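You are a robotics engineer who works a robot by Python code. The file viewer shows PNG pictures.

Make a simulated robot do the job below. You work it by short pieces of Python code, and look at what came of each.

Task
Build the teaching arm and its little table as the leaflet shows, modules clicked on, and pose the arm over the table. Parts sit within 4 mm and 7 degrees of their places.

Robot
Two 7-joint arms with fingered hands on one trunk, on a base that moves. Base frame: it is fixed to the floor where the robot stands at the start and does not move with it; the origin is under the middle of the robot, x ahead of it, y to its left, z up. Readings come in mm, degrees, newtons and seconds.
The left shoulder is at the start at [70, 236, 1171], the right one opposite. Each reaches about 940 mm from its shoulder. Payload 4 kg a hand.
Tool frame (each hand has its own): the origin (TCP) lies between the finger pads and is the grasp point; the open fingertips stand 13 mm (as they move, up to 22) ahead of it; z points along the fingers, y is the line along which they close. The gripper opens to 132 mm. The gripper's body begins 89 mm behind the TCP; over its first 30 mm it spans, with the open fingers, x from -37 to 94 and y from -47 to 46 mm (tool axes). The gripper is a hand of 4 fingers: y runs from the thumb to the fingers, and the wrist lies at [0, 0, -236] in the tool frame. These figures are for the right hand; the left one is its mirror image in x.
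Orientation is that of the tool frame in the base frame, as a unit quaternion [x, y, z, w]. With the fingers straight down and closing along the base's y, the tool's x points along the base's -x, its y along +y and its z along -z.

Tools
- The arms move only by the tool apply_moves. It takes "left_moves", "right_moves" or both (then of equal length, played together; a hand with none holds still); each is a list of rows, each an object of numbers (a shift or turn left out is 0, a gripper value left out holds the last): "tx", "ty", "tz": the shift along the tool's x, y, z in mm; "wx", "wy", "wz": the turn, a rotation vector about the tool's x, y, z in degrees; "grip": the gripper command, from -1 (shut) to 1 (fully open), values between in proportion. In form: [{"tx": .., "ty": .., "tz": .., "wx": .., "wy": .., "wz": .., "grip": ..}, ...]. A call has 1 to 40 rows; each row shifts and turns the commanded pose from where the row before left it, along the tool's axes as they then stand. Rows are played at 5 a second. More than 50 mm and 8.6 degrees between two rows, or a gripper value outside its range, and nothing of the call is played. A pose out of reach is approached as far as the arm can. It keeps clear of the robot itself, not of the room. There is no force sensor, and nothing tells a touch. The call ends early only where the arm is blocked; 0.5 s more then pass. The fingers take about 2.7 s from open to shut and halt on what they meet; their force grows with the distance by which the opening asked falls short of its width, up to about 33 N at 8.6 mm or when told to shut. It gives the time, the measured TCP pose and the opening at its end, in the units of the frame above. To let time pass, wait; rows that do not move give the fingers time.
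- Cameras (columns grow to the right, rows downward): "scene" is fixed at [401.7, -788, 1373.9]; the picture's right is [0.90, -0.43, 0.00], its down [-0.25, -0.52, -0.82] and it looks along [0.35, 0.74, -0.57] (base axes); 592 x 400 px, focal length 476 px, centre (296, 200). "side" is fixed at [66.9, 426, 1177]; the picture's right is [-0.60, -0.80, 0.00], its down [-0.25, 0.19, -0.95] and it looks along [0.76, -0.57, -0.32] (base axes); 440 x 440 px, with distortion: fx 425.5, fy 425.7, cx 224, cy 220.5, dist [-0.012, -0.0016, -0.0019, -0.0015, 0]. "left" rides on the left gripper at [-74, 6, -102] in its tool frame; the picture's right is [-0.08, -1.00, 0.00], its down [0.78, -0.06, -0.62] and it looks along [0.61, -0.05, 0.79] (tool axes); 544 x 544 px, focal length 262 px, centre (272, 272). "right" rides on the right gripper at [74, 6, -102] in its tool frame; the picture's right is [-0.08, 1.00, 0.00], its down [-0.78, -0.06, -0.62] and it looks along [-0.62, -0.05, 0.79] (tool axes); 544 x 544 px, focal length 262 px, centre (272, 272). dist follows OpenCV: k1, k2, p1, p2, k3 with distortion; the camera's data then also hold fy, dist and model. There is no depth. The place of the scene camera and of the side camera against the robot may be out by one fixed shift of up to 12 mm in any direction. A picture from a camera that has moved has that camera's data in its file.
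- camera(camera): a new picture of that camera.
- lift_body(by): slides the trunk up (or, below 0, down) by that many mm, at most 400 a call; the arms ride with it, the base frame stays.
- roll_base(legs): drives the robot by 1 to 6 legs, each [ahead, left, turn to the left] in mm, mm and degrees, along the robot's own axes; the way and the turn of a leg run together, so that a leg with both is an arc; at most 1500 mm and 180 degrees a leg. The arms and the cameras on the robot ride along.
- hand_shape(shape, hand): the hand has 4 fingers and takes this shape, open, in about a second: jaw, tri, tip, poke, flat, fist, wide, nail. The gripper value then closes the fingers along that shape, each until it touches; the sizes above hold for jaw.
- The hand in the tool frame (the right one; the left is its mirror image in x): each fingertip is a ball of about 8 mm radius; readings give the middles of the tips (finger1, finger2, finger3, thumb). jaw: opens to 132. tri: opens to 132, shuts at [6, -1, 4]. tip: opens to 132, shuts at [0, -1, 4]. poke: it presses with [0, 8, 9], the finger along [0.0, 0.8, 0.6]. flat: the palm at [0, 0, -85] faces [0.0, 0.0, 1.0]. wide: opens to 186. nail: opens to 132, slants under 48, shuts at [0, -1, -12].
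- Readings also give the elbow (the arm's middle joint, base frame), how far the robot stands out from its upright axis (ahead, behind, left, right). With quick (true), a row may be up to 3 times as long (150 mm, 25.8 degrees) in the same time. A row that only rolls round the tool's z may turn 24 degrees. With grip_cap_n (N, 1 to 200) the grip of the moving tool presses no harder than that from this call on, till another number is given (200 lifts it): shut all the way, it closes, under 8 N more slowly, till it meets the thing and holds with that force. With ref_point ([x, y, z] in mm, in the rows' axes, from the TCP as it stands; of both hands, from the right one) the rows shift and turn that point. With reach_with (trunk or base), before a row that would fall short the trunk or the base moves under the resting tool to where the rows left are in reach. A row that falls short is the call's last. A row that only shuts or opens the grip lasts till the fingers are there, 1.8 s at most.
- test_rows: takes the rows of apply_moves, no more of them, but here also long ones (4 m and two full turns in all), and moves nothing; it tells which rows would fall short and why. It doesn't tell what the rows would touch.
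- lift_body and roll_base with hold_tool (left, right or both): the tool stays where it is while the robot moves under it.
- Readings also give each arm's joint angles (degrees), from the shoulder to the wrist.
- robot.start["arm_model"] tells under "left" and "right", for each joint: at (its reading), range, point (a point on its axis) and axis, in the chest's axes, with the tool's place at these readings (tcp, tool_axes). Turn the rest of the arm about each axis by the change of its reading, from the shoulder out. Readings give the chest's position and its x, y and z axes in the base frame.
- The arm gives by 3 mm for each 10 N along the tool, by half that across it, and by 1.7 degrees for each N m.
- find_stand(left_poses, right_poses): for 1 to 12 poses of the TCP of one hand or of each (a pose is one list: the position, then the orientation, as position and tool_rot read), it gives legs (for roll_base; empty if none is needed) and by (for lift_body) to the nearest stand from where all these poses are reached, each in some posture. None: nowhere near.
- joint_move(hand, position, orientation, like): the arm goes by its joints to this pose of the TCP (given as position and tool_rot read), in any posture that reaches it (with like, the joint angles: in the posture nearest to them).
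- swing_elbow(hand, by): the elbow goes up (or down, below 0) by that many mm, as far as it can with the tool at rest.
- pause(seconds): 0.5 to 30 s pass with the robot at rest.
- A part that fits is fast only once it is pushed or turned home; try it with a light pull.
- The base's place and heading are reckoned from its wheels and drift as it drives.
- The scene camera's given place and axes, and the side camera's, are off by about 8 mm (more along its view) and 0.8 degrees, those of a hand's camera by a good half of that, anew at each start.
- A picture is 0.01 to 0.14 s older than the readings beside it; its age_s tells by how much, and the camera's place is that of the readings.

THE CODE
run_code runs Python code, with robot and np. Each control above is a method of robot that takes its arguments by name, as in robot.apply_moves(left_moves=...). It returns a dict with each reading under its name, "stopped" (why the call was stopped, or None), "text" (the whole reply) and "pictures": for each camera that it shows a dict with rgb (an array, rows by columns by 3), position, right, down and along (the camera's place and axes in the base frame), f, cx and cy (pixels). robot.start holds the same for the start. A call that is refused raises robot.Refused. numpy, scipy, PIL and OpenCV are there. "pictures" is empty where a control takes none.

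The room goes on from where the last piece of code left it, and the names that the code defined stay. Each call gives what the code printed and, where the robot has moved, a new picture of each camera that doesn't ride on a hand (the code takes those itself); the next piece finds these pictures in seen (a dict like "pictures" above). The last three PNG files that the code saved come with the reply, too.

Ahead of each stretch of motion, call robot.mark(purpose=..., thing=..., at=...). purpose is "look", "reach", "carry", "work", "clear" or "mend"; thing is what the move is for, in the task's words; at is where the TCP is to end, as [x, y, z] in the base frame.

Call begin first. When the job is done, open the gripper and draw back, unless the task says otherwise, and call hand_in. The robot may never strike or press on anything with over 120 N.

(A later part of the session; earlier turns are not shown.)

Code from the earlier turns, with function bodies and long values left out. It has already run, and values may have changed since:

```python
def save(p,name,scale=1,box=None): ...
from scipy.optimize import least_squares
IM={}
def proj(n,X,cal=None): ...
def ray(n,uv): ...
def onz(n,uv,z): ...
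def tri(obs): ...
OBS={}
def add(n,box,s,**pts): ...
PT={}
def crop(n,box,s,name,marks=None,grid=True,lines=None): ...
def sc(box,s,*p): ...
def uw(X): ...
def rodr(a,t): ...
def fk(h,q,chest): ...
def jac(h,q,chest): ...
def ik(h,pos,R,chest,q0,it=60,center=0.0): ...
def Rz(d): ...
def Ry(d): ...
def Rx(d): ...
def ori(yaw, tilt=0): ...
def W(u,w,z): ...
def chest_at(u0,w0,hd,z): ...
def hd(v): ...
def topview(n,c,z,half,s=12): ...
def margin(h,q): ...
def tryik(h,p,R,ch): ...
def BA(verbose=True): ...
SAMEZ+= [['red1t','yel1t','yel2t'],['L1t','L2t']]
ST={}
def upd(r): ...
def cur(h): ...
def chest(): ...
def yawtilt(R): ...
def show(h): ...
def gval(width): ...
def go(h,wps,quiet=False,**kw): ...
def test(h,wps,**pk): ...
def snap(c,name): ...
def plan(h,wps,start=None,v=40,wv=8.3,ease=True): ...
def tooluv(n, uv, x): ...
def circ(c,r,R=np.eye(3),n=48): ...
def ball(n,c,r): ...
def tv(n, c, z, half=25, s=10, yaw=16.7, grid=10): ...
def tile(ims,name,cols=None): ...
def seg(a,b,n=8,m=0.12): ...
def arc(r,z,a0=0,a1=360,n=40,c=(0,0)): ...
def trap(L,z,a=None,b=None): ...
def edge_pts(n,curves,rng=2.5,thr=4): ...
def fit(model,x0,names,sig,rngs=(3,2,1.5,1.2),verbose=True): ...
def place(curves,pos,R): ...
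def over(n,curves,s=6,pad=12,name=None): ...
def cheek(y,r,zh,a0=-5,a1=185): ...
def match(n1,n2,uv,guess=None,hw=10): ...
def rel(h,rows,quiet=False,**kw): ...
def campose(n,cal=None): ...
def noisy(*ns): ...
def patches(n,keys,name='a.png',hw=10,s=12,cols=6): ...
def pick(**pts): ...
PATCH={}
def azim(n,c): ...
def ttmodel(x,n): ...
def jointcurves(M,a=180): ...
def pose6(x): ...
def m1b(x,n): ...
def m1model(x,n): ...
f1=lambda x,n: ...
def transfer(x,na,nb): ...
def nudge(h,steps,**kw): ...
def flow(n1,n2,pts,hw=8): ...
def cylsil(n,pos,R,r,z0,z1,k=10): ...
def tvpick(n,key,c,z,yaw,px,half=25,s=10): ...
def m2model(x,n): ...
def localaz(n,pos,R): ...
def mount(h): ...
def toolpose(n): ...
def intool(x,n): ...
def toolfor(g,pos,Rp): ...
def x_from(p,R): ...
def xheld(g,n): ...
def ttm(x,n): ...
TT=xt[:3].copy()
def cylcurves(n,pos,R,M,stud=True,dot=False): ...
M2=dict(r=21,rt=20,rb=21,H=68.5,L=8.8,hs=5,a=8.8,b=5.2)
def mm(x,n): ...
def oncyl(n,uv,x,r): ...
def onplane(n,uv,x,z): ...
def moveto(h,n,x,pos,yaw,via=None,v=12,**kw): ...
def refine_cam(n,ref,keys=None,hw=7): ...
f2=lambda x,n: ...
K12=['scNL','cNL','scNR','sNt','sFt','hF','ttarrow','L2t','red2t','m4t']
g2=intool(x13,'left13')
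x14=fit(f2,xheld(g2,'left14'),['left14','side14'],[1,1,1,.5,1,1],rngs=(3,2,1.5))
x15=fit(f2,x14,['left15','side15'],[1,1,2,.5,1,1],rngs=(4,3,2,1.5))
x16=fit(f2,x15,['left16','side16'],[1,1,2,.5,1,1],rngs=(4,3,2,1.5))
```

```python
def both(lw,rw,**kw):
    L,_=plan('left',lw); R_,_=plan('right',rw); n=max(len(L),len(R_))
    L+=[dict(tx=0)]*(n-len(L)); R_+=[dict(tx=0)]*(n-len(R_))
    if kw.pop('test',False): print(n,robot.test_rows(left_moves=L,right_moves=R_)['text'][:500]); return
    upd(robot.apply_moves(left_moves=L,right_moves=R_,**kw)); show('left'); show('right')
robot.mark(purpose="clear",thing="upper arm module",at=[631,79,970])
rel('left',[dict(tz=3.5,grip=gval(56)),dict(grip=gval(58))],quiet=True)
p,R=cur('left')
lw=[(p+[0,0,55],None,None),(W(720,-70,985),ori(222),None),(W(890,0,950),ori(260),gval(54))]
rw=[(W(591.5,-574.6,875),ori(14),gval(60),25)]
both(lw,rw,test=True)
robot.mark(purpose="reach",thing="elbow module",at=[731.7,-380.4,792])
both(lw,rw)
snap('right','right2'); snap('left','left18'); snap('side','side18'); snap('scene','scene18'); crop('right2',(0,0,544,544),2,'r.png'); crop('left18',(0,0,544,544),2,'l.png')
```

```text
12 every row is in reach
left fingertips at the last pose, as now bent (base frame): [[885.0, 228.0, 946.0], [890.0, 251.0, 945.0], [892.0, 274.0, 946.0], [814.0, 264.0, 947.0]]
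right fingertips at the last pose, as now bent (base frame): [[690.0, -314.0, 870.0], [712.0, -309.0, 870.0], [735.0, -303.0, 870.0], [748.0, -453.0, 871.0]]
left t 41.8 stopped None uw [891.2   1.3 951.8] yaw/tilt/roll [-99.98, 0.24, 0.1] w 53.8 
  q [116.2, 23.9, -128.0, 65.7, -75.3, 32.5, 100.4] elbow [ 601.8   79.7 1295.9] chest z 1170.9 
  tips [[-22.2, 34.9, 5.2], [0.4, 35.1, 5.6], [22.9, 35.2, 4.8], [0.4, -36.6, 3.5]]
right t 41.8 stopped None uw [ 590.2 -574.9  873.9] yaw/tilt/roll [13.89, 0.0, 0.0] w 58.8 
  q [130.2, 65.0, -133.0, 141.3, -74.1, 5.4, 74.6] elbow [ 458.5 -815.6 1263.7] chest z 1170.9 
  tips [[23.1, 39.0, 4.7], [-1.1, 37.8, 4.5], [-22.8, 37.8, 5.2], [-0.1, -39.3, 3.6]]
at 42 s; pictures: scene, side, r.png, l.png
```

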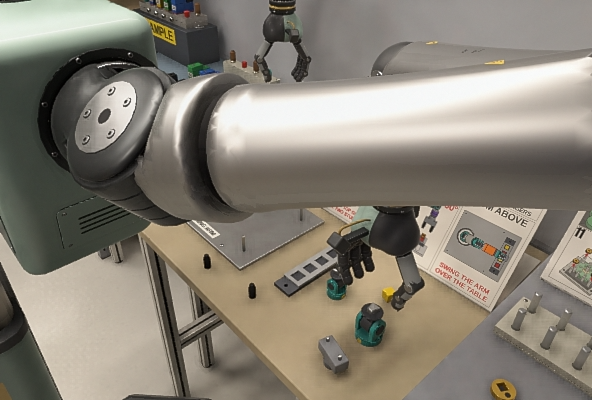

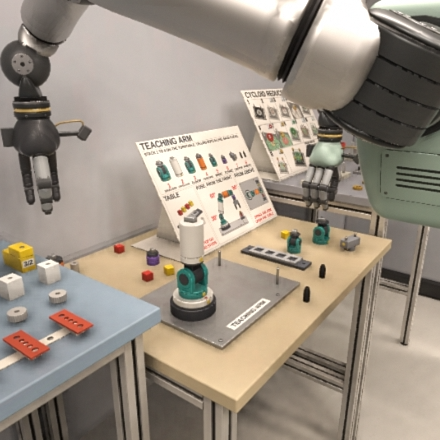

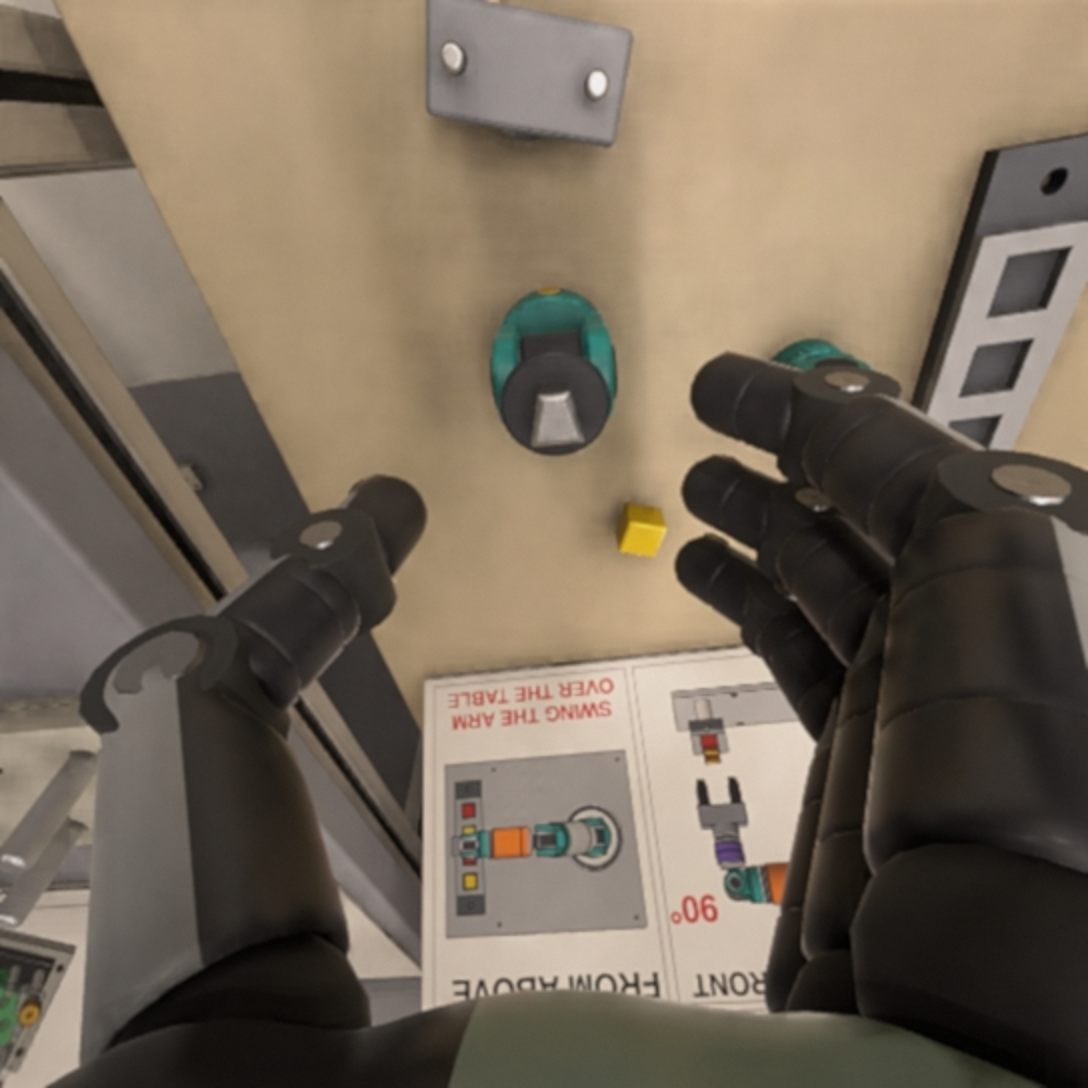

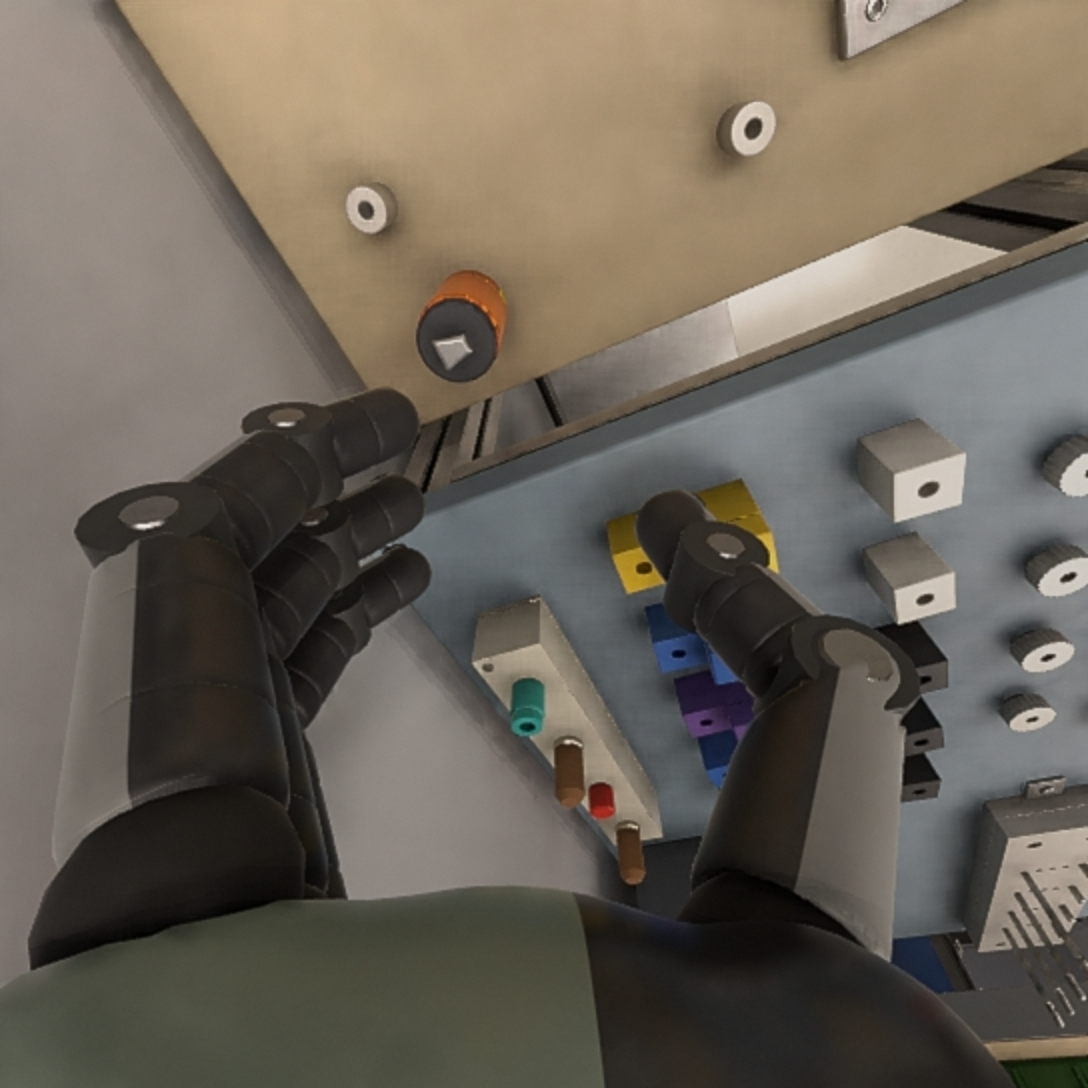

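```python
noisy('right2','left18')
patches('right2',['gp1','gp2','hN','m3t','yel2t'],cols=5,hw=13,s=11); P1=dict(PATCH)
patches('left18',['L1t','L2t','m4t','scFL','cFL'],name='b.png',cols=5,hw=13,s=11); PATCH.update(P1)
p,R=toolpose('right2'); tips=[p+R@np.array(t) for t in ST['right_fingertips']]
crop('right2',(150,130,420,330),4.5,'c.png',lines=[ball('right2',t,r) for t,r in zip(tips,[8,8,8,9.5])])
```

```text
at 42 s; pictures: a.png, b.png, c.png
```

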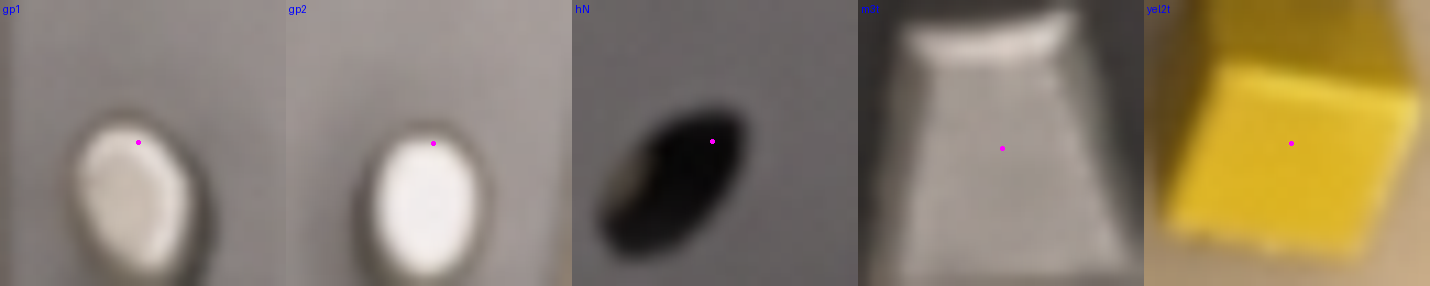

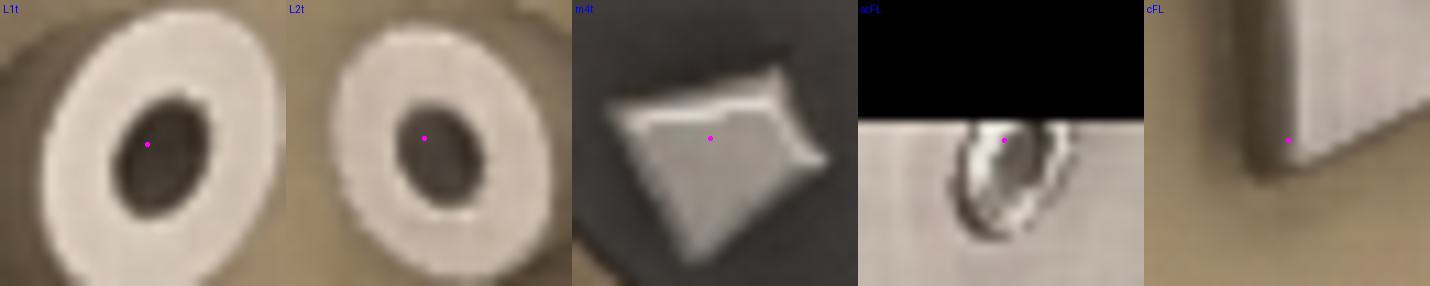

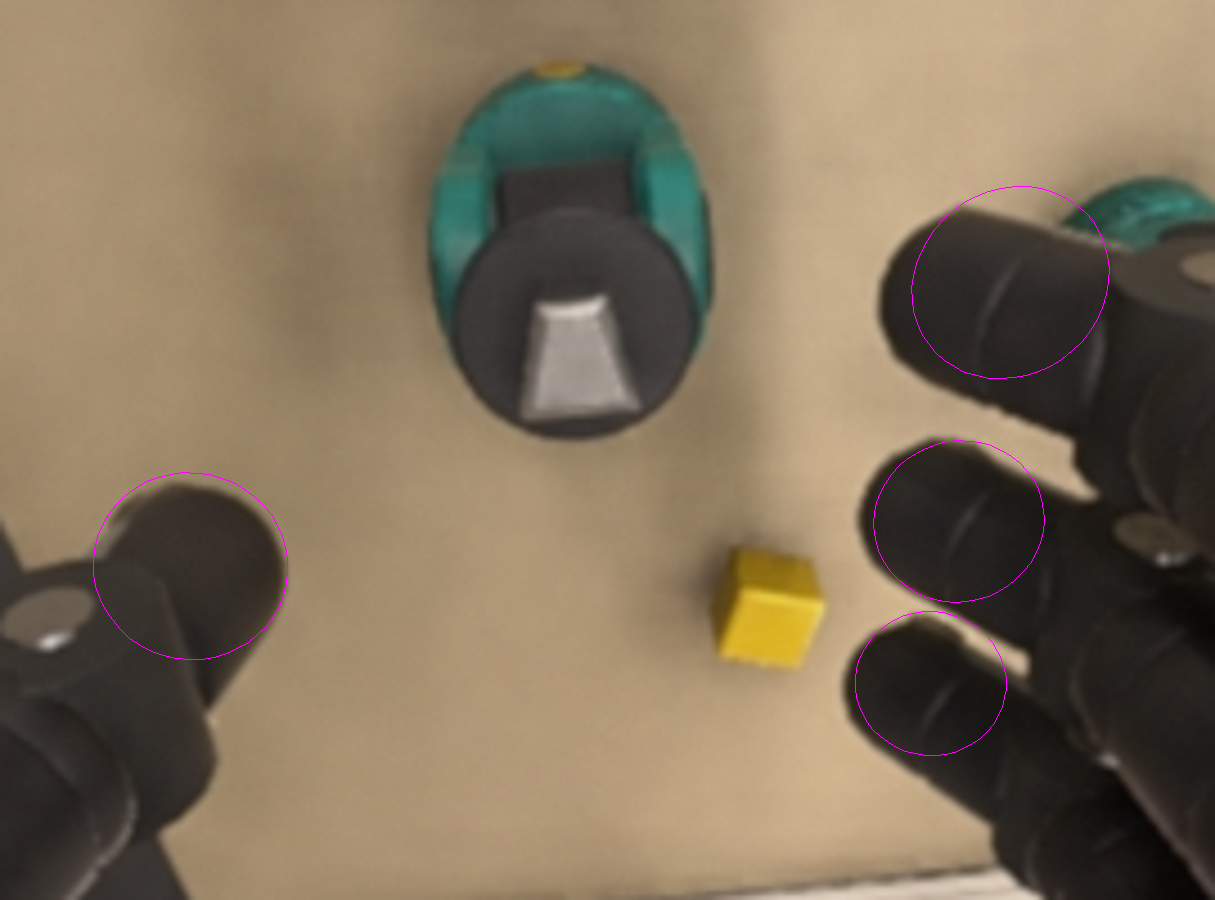

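```python
pick(gp1=(133,197),gp2=(427,203),hN=(672,183),m3t=(1000,153),yel2t=(1292,163))
pick(L1t=(162,157),L2t=(440,156),m4t=(730,146),scFL=(1016,160),cFL=(1297,163))
add('right2',(0,0),2,lfBR=(425,682)); add('right1',(0,0),2,lfBR=(374,386)); add('right0',(0,0),2,lfBR=(448,731)); add('scene0',(300,60),4,lfBR=(765,1005))
BA(['gp1','gp2','hN','hF','m3t','m5t','yel2t','m4t','L1t','L2t','lfBR','ttarrow'])
M3=dict(Rd=16.5,Rb=21.5,H=56,yo=20,L=7.5,hs=6,rc=14,zh=30)
def jc(n,pos,R,M,stud=True):
    a=localaz(n,pos,R); H=M['H']; cs=[arc(M['Rb'],0,a-42,a+42,16)]
    if IM[n][0] in('side','scene'): return place([arc(M['Rb'],0,a-75,a+75,16)]+cylsil(n,pos,R,M['Rb'],1,8,4),pos,R)
    cs+=[arc(M['Rd'],H,a+90,a+140,12),arc(M['Rd'],H,a-140,a-90,12)]
    s=1 if np.cos(np.radians(a))>0 else -1
    cs+=[cheek(y*M['yo'],M['rc'],M['zh'],*( (5,60) if s>0 else (120,175))) for y in (1,-1)]
    if stud:
        T=trap(M['L'],H+M['hs']); cs+=[seg(T[0],T[1]),seg(T[2],T[3])]
    return place(cs,pos,R)
def mm(x,n): return jc(n,*pose6(x),dict(M3,Rd=x[6],Rb=x[7],H=x[8],yo=x[9],L=x[10]))
x=fit(mm,[*PT['m3t'][:2],759.5,194,0,0,16.5,21.5,56,20,7.5],['right2','scene0','side0'],[2,2,.3,3,.01,.01,2,2,2,2,1],rngs=(4,3,2,1.5)); xm3=x
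tile([over('right2',mm(x,'right2'),s=6),tv('right2',PT['m3t'],822,yaw=194)],'a.png')
```

```text
hN [ 651.1 -232.8  766.5] [ 556.8 -410.1  766.5] {'scene0': 0.2, 'side0': 0.6, 'right0': 0.4, 'left1': 0.5, 'right2': 0.2}
hF [ 791.5 -187.1  766.5] [ 704.4 -406.7  766.5] {'scene0': 0.2, 'right0': 0.5, 'left1': 0.5, 'right1': 0.9, 'left12': 0.4}
gp1 [ 654.7 -419.4  794.9] [ 506.5 -589.9  794.9] {'scene0': 0.2, 'side0': 0.3, 'right0': 0.3, 'left1': 0.1, 'right2': 0.1}
gp2 [ 653.7 -383.2  795. ] [ 516.  -554.9  795. ] {'scene0': 0.5, 'side0': 0.6, 'right0': 0.2, 'left1': 0.5, 'right2': 0.1}
L2t [923.9 197.8 782.1] [941.7 -76.1 782.1] {'scene0': 0.3, 'side0': 0.2, 'left2': 0.3, 'left9': 0.1, 'left12': 0.4, 'left18': 0.3}
m4t [888.3 248.5 825.9] [922.2 -17.2 825.9] {'scene0': 0.2, 'left9': 0.1, 'left12': 0.2, 'left18': 0.3}
L1t [756.7 185.5 782.2] [778.1 -39.8 782.2] {'scene0': 0.2, 'left1': 0.2, 'left9': 0.1, 'left18': 0.2}
m3t [ 731.2 -380.3  823.9] [ 591.1 -574.4  823.9] {'scene0': 0.6, 'side0': 0.6, 'right0': 0.5, 'right2': 0.4}
m5t [ 727.  -277.4  814.3] [ 616.6 -474.6  814.3] {'scene0': 0.5, 'side0': 0.3, 'right0': 0.4, 'left1': 0.5}
ttarrow [601.7  68.3 801.3] [ 595.9 -107.5  801.3] {'left1': 0.2, 'scene0': 0.2, 'side0': 0.3, 'left12': 0.0}
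yel2t [ 804.9 -325.4  776.2] [ 677.4 -543.   776.2] {'right1': 0.3, 'scene0': 0.3, 'right0': 0.2, 'left9': 0.3, 'right2': 0.2}
lfBR [ 941.9 -424.6  766.1] [ 780.1 -677.3  766.1] {'right2': 0.5, 'right1': 0.3, 'right0': 0.6, 'scene0': 0.4}
scene [4.87, -3.14, 8.47, -0.03, -0.31, -1.3]
side [2.08, 4.87, -21.62, -0.73, -0.55, -0.43]
left [3.42, -0.93, -4.37, 0.03, -0.02, -0.02]
right [-1.18, 3.4, 9.49, 0.01, -0.44, -0.05]
drift [-5.07, 7.5, -0.01, -0.0, 0.01, 0.78]
fit [730.81, -380.58, 758.65, 194.4, -0.0, 0.0, 17.49, 21.55, 56.17, 19.56, 7.4] sd [0.22, 0.09, 0.39, 0.78, 0.01, 0.01, 0.27, 0.21, 1.0, 0.13, 0.16] rms 0.54
at 42 s; pictures: a.png
```

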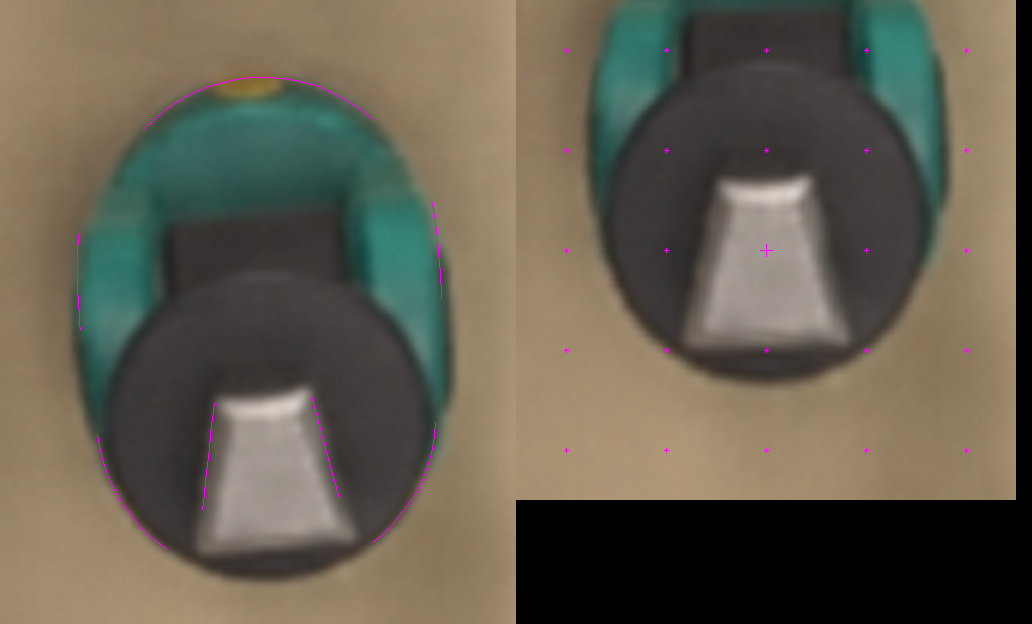

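```python
go('right',[([730.9,-380.5,793.5],ori(14.4),gval(54),25)],start=toolpose('right2'),quiet=False); snap('right','right3')
crop('right3',(150,130,420,360),4,'a.png')
```

```text
right t 43.5 stopped None uw [ 589.4 -576.   795.7] yaw/tilt/roll [14.48, 0.31, -0.27] w 54.6 
  q [110.0, 64.9, -128.3, 136.5, -70.1, -8.9, 70.5] elbow [ 483.7 -815.3 1212.8] chest z 1169.5 
  tips [[23.2, 35.8, 5.3], [-0.4, 36.1, 4.9], [-22.6, 36.0, 4.6], [0.4, -36.9, 2.0]]
at 43 s; pictures: scene, side, a.png
```

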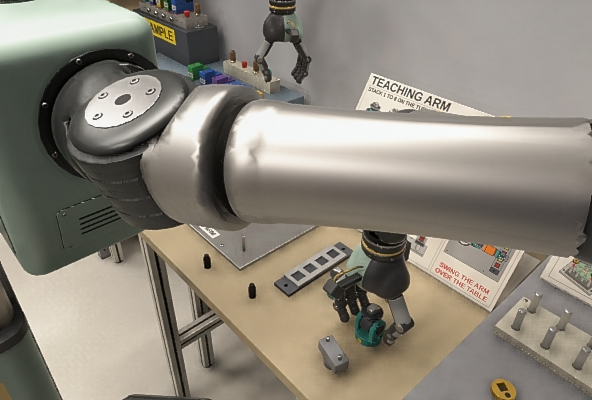

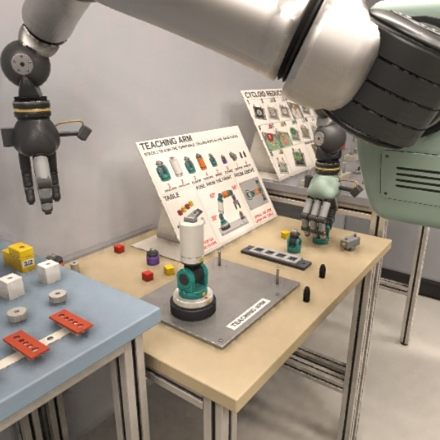

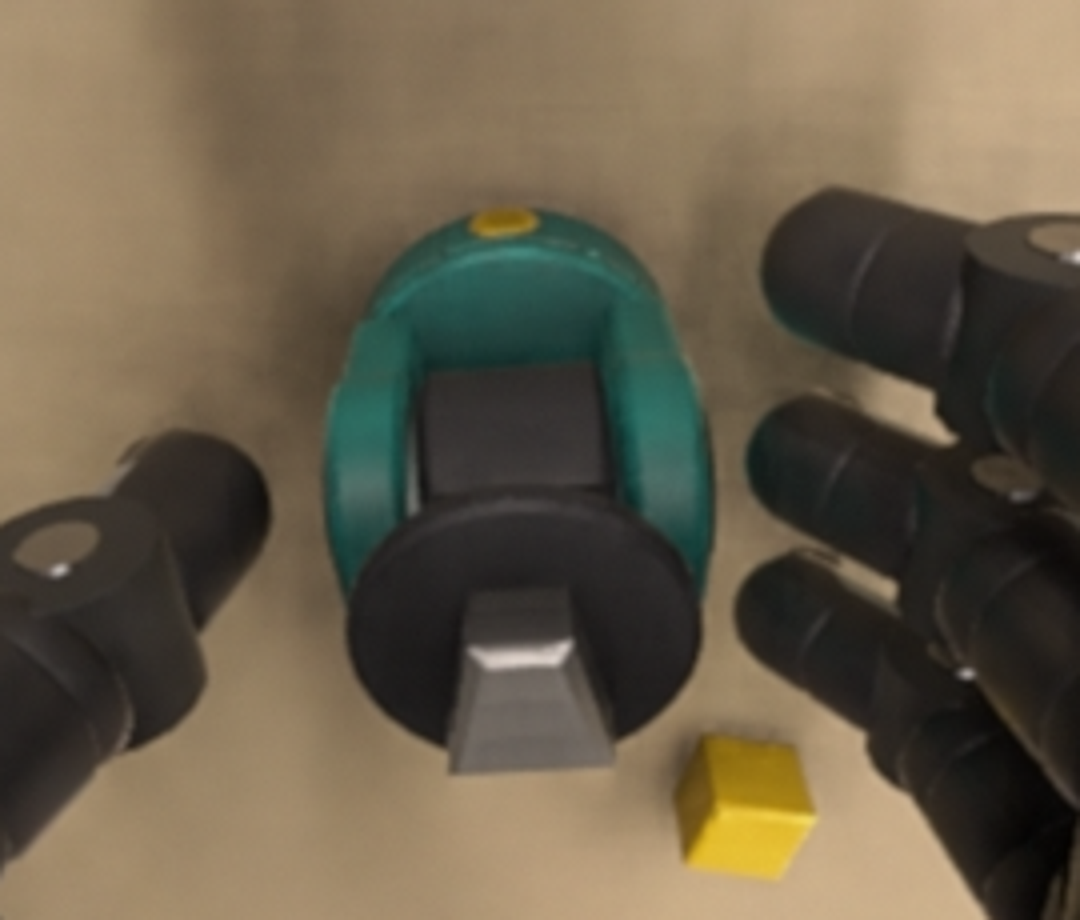

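```python
noisy('right3')
add('right3',(150,130),4,yel2t=(748,840),k3a=(449,773),k3b=(614,767),dot3=(504,222))
add('right2',(150,130),4.5,k3a=(521,418),k3b=(641,410),dot3=(559,69))
OBS['dot3']['scene0']=sc((230,230),6,773,664); OBS['dot3']['right0']=sc((170,160),5,257,647)
SAMEZ.append(['k3a','k3b'])
BA(['k3a','k3b','dot3','yel2t'])
def studc(M,a):
    H=M['H']; T=trap(M['L'],H+M['hs'],M['L'],M['L']*M.get('k',.6)); B=trap(M['L'],H,M['L'],M['L']*M.get('k',.6))
    cs=[seg(T[0],T[1]),seg(T[2],T[3])]
    if np.cos(np.radians(a))>0.7: cs+=[seg(B[1],B[2],6)]
    elif np.cos(np.radians(a))<-0.7: cs+=[seg(B[3],B[4],8)]
    return cs
def jc(n,pos,R,M,stud=True):
    a=localaz(n,pos,R); H=M['H']
    if IM[n][0] in('side','scene'): return place([arc(M['Rb'],0,a-75,a+75,16)]+cylsil(n,pos,R,M['Rb'],1,8,4),pos,R)
    cs=[arc(M['Rb'],0,a-45,a-14,8),arc(M['Rb'],0,a+14,a+45,8),arc(M['Rd'],H,a+95,a+140,12),arc(M['Rd'],H,a-140,a-95,12)]
    s=1 if np.cos(np.radians(a))>0 else -1
    cs+=[cheek(y*M['yo'],M['rc'],M['zh'],*( (5,60) if s>0 else (120,175)))[::2] for y in (1,-1)]
    if stud: cs+=studc(M,a)
    return place(cs,pos,R)
def mm(x,n): return jc(n,*pose6(x),dict(M3,Rd=x[6],Rb=x[7],H=x[8],yo=x[9],L=x[10],k=x[11]),stud=n=='right3')
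x=fit(mm,[*xm3[:2],760,194.4,0,0,17,21.5,57,19.5,8,.6],['right2','right3','scene0','side0'],[2,2,.3,3,.01,.01,2,2,2,2,1,.1],rngs=(4,3,2,1.5)); xm3=x
M3.update(Rd=x[6],Rb=x[7],H=x[8],yo=x[9],L=x[10],k=x[11])
tile([over('right2',mm(x,'right2'),s=6),over('right3',mm(x,'right3'),s=5)],'a.png')
print(intool(x,'right3')[0],mount('right')[0])
```

```text
yel2t [ 805.1 -325.4  776.5] [ 677.6 -543.   776.5] {'right1': 0.2, 'scene0': 0.3, 'right0': 0.2, 'left9': 0.3, 'right2': 0.2, 'right3': 0.2}
k3a [ 740.5 -385.8  825.6] [ 598.5 -582.3  825.6] {'right3': 0.2, 'right2': 0.4}
k3b [ 736.8 -370.5  825.6] [ 599.2 -566.6  825.6] {'right3': 0.3, 'right2': 0.5}
dot3 [ 709.6 -386.2  765.5] [ 568.7 -573.8  765.5] {'right3': 0.0, 'right2': 0.2, 'scene0': 0.7, 'right0': 0.5}
scene [4.99, -3.74, 8.56, -0.05, -0.31, -1.34]
side [2.32, 4.93, -21.48, -0.72, -0.57, -0.44]
left [3.37, -0.86, -4.46, 0.02, -0.01, -0.03]
right [-0.58, 3.22, 9.25, -0.04, -0.47, -0.1]
drift [-4.89, 7.25, -0.11, 0.02, 0.02, 0.77]
fit [731.13, -380.31, 759.2, 196.86, -0.0, -0.0, 16.74, 21.68, 57.66, 19.57, 7.22, 0.65] sd [0.18, 0.05, 0.41, 0.56, 0.01, 0.01, 0.12, 0.19, 0.46, 0.09, 0.22, 0.04] rms 0.48
[-1.8  1.5 36.2] [ 65.7   3.8 -96. ]
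at 43 s; pictures: a.png
```

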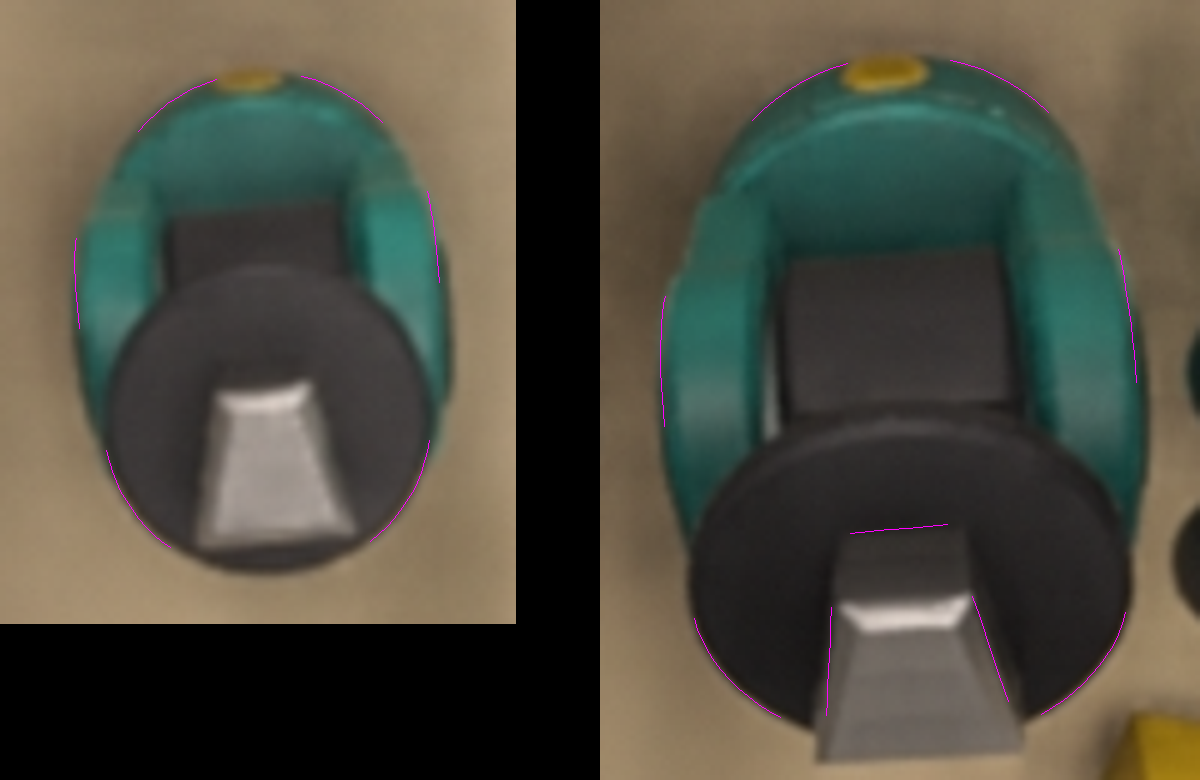

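```python
def mm(x,n): return jc(n,*pose6(x),dict(M3,Rd=x[6],Rb=x[7],H=x[8],yo=x[9]),stud=False)
x=fit(mm,[*xm3[:2],760,194.3,0,0,17,21.5,57,19.5],['right2','right3','scene0','side0'],[2,2,.3,.05,.01,.01,2,2,2,2],rngs=(3,2,1.5)); xm3=x[:6]
M3.update(Rd=x[6],Rb=x[7],H=x[8],yo=x[9])
p3,R3=pose6(xm3); LOC3={k:R3.T@(PT[k]-p3) for k in ['k3a','k3b','dot3']}; print(LOC3)
rel('right',[dict(tx=-1.8,ty=1.4,tz=2,grip=gval(46)),dict(grip=gval(30))])
snap('right','right4'); crop('right4',(150,130,420,360),4,'a.png')
```

```text
fit [731.02, -380.32, 759.22, 194.3, -0.0, -0.0, 16.93, 21.59, 57.39, 19.81] sd [0.18, 0.06, 0.41, 0.05, 0.01, 0.01, 0.12, 0.19, 0.47, 0.1] rms 0.44
{'k3a': array([-7.9,  7.6, 66.4]), 'k3b': array([-8. , -8.1, 66.4]), 'dot3': array([22.2,  0.4,  6.3])}
right t 44.9 stopped None uw [ 592.9 -572.2  793.2] yaw/tilt/roll [14.48, 0.31, -0.27] w 32.7 
  q [109.5, 64.3, -128.3, 135.9, -69.7, -9.0, 70.5] elbow [ 483.6 -813.2 1213.4] chest z 1169.5 
  tips [[23.4, 22.8, 3.8], [0.3, 28.2, 6.4], [-22.8, 16.3, 2.3], [0.2, -22.3, 1.6]]
at 45 s; pictures: scene, side, a.png
```

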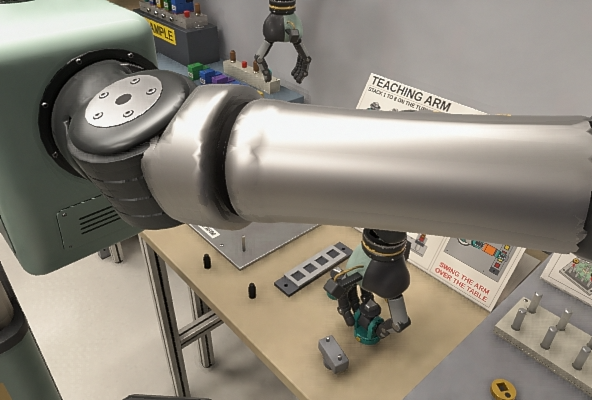

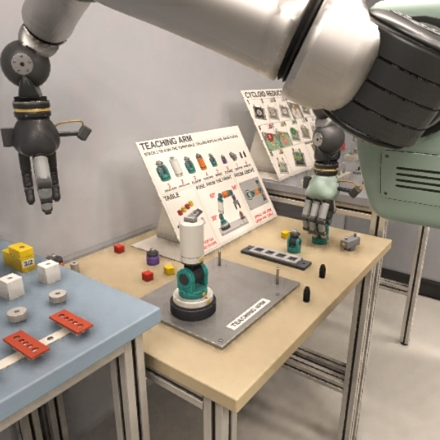

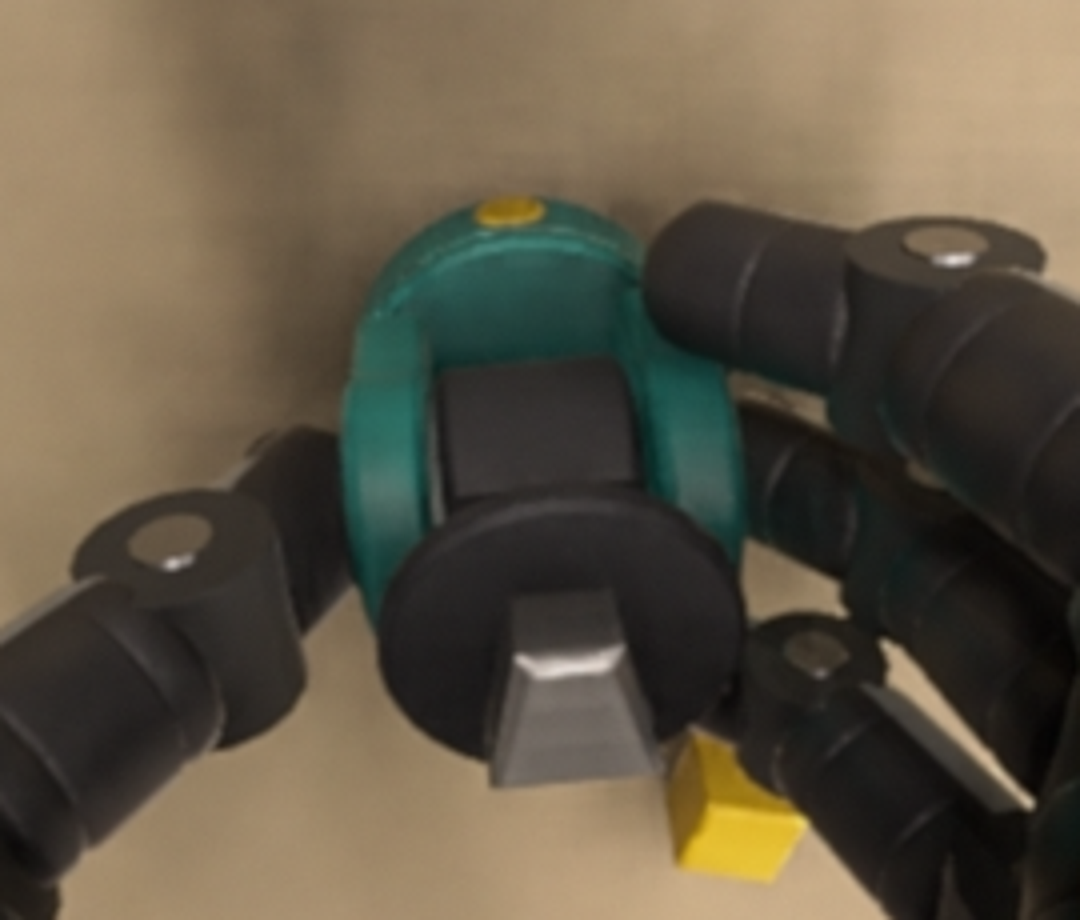

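```python
Z2=936.4
robot.mark(purpose="carry",thing="elbow module",at=[TT[0],TT[1],Z2+34])
p,R=cur('right')
wps=[(p+[0,0,14],None,gval(25),14),(W(595,-555,850),None,None),(W(612,-400,925),ori(16),None,45),(W(624,-240,995),None,None,45),([TT[0],TT[1],997],None,None)]
test('right',wps)
go('right',wps)
snap('right','right5'); snap('side','side19'); crop('right5',(0,0,544,544),2,'r.png'); crop('side19',(140,130,250,285),6,'a.png')
```

```text
16 rows: every row is in reach
right fingertips at the last pose, as now bent (base frame): [[603.0, 92.0, 994.0], [624.0, 104.0, 992.0], [649.0, 98.0, 995.0], [638.0, 55.0, 996.0]]
right t 49.3 stopped None uw [ 627.5 -109.8  998.7] yaw/tilt/roll [16.21, -0.16, 0.49] w 29.0 
  q [126.7, -13.1, -100.9, 90.4, -68.8, 35.2, 108.3] elbow [ 577.2 -401.6 1361.3] chest z 1170.4 
  tips [[22.6, 19.1, 4.8], [-0.1, 27.5, 6.0], [-22.8, 16.3, 2.3], [0.4, -22.1, 3.3]]
at 49 s; pictures: scene, side, r.png, a.png
```

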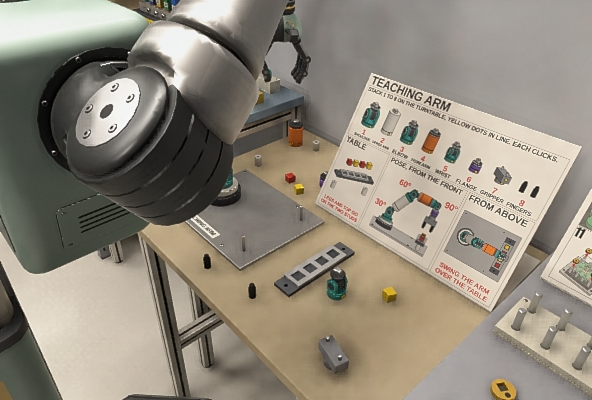

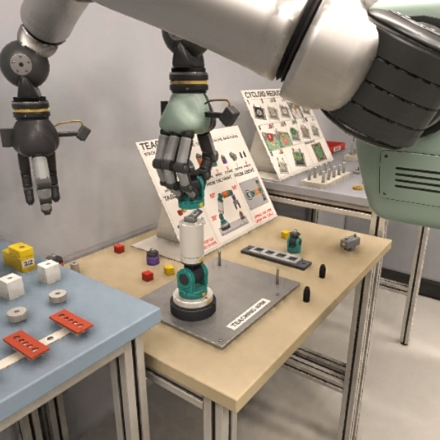

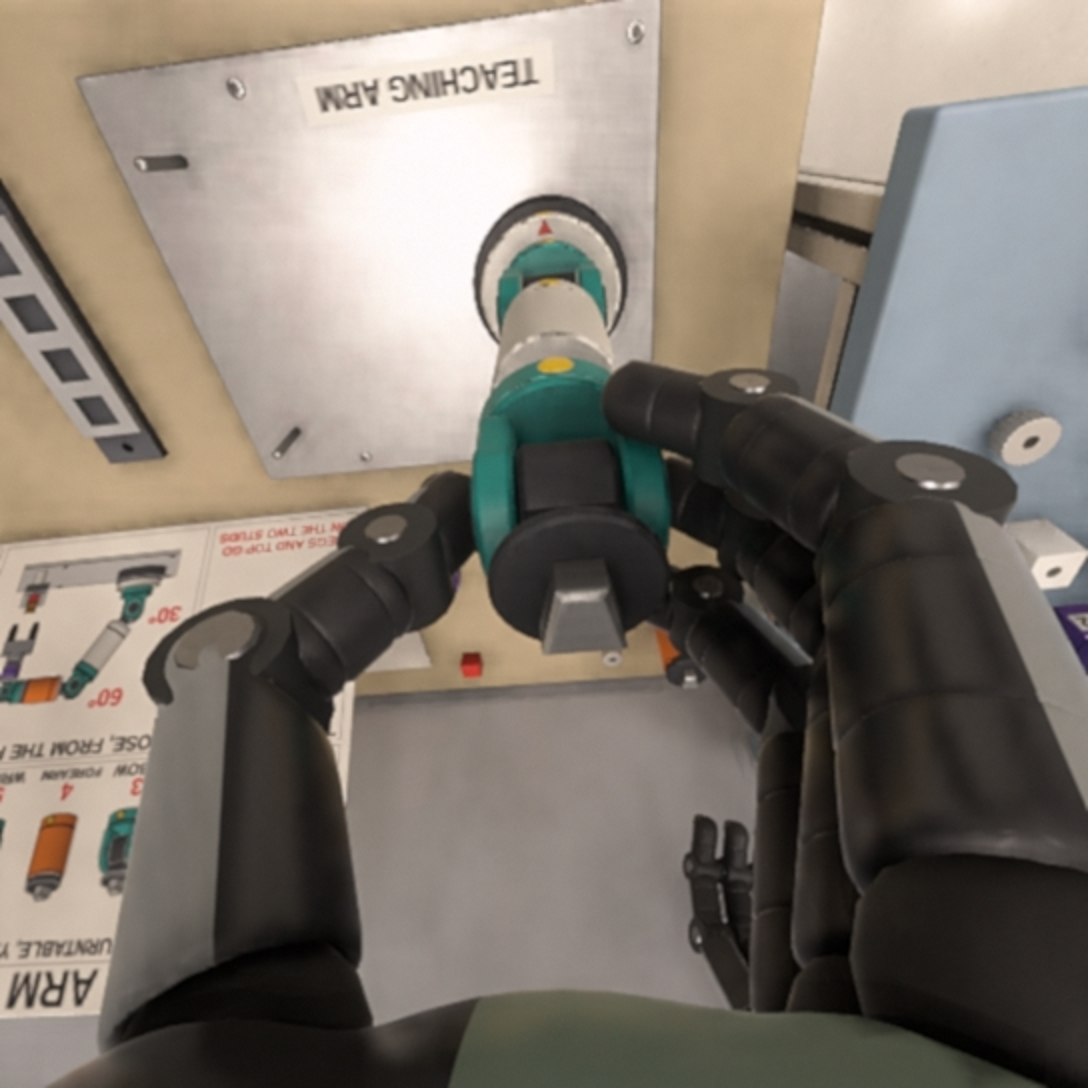

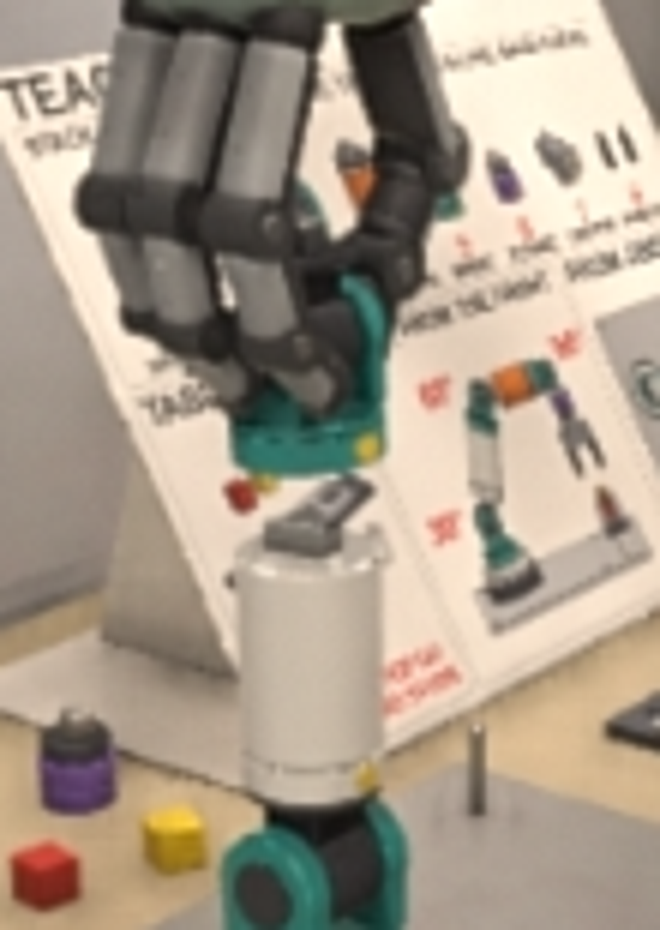

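```python
noisy('right5')
patches('right5',['scNL','cNR','scNR','sNt','sNb','sFt','sFb','hF','ttarrow','L2t','red2t','m4t','scFR','cFR'],cols=5,hw=12,s=11)
crop('right5',(215,90,355,340),4.4,'b.png')
```

```text
at 49 s; pictures: a.png, b.png
```

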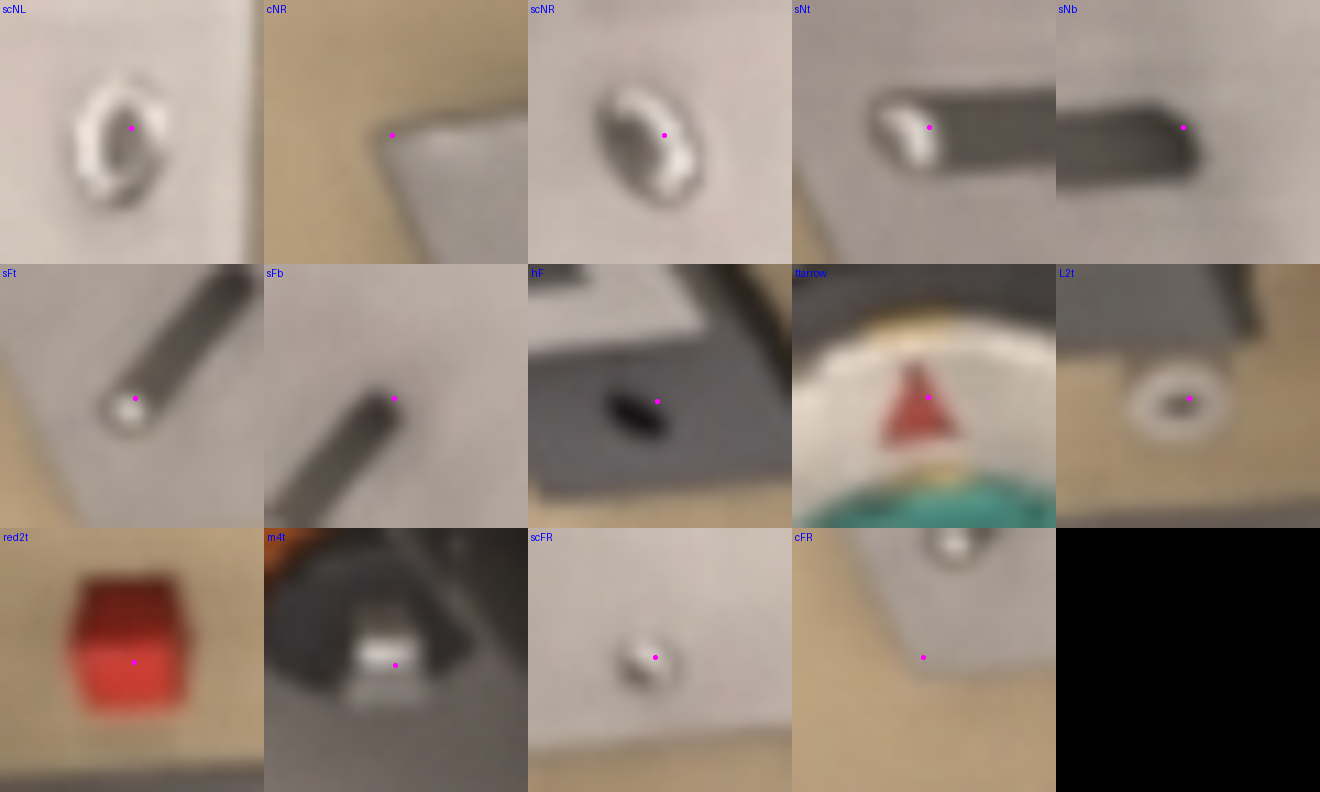

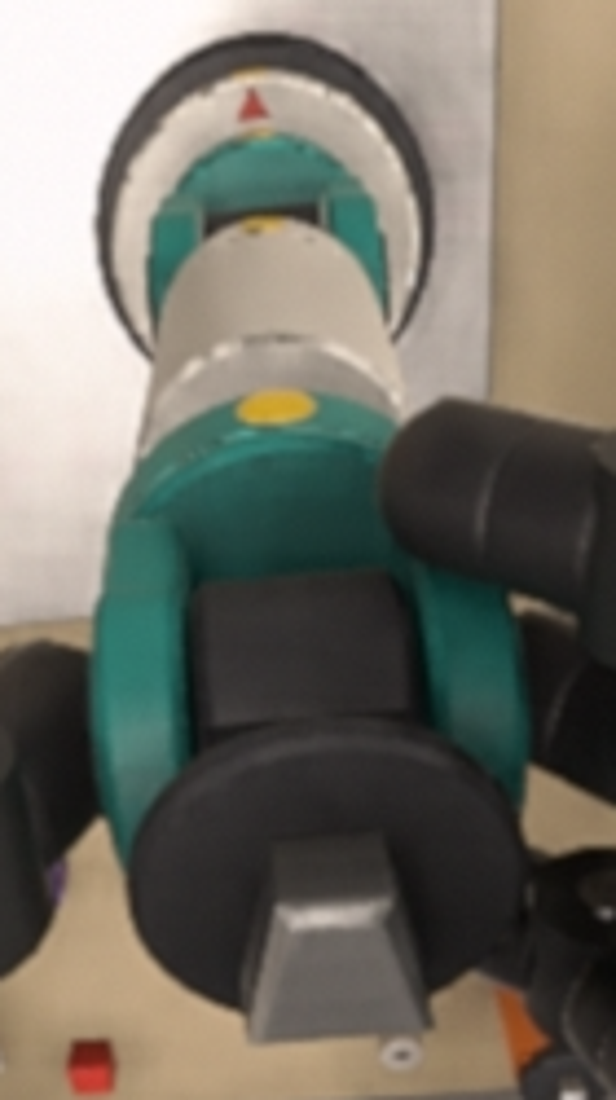

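```python
pick(scNL=(122,141),cNR=(376,133),scNR=(642,145),sNt=(903,135),sNb=(1167,141),sFt=(128,412),sFb=(378,412),hF=(637,415),ttarrow=(919,412),L2t=(1179,404),red2t=(129,680),m4t=(387,678),scFR=(648,665),cFR=(915,677))
BA(['ttarrow','sNt','sFt'])
def fit(model,x0,names,sig,rngs=(3,2,1.5,1.2),verbose=True,anch=None,aw=2.5):
    x0=np.array(x0,float); x=x0.copy(); sig=np.array(sig,float)
    def fa(y):
        if not anch: return np.zeros(0)
        p,R=pose6(y); return np.concatenate([(proj(n,p+R@np.array(L,float))-uv)*aw for n,L,uv in anch])
    if anch: x=least_squares(lambda y:np.r_[(y-x0)/sig*0.5,fa(y)],x,x_scale=sig).x
    for rg in rngs:
        E={n:edge_pts(n,model(x,n),rg) for n in names}
        def f(y):
            r=[(y-x0)/sig*0.5,fa(y)]
            for n in names:
                for C,(q,nn,w) in zip(model(y,n),E[n]): r.append(((proj(n,C)-q)*nn).sum(1)*w)
            return np.concatenate(r)
        s=least_squares(f,x,loss='soft_l1',f_scale=0.5,x_scale=sig); x=s.x
    if verbose:
        sd=np.sqrt(np.diag(np.linalg.inv(s.jac.T@s.jac)))*0.5
        print('fit',np.round(x,2).tolist(),'sd',np.round(sd,2).tolist(),'rms',round(float(np.sqrt(np.mean(s.fun**2))),2),'anch',np.round(fa(x)/aw,1).tolist())
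    return x
f3=lambda x,n: jc(n,*pose6(x),M3,stud=False)
an=[('right5',LOC3['k3a'],sc((215,90),4.4,248,1044)),('right5',LOC3['k3b'],sc((215,90),4.4,434,1029)),('right5',LOC3['dot3'],sc((215,90),4.4,276,407)),('side19',LOC3['dot3'],sc((140,130),6,368,446))]
x5=fit(f3,[TT[0],TT[1],964,197,-3,0],['right5','side19'],[3,3,3,4,4,3],anch=an)
f2s=lambda x,n: place(cylsil(n,*pose6(x),M2['r'],5,62,14)+([arc(M2['rb'],0,localaz(n,*pose6(x))-60,localaz(n,*pose6(x))+60,16)]),*pose6(x))
xs2=fit(f2s,[TT[0],TT[1],867.5,197,0,0],['right5','side19','side18'],[1,1,1,.01,1,1])
p,R=pose6(xs2); top2=p+R@[0,0,68.8]; print('top2',top2)
tile([over('right5',f3(x5,'right5')+f2s(xs2,'right5'),s=4.4),over('side19',f3(x5,'side19')+f2s(xs2,'side19'),s=11)],'a.png')
```

```text
sNt [ 613.9 -115.7  802.2] [ 554.8 -287.2  802.2] {'scene0': 0.3, 'side0': 0.3, 'right0': 0.2, 'left1': 0.4, 'left5': 0.6, 'left9': 0.3, 'left12': 0.3, 'right5': 0.4}
sFt [754.7 -71.5 802.1] [ 702.4 -285.3  802.1] {'scene0': 0.1, 'side0': 0.2, 'right0': 0.2, 'left1': 0.2, 'left12': 0.1, 'right5': 0.4}
ttarrow [601.8  68.3 801.8] [ 596.  -107.5  801.8] {'left1': 0.3, 'scene0': 0.1, 'side0': 0.2, 'left12': 0.0, 'right5': 0.1}
scene [4.6, -3.54, 8.74, -0.03, -0.3, -1.3]
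side [2.13, 4.11, -21.66, -0.75, -0.56, -0.42]
left [3.49, -0.6, -4.78, 0.02, -0.05, -0.02]
right [-0.82, 2.82, 9.41, -0.02, -0.35, -0.01]
drift [-4.8, 7.1, 0.11, -0.0, 0.01, 0.78]
fit [629.51, 77.65, 964.97, 195.09, -2.69, 1.34] sd [0.09, 0.14, 0.18, 0.38, 0.18, 0.29] rms 0.49 anch [-0.0, -0.3, 0.5, 0.2, -0.1, 0.1, -0.3, 0.8]
fit [630.45, 77.41, 868.44, 197.0, -0.34, -0.24] sd [0.13, 0.13, 0.22, 0.01, 0.23, 0.34] rms 0.29 anch []
top2 [630.2  77.8 937.2]
at 49 s; pictures: a.png
```

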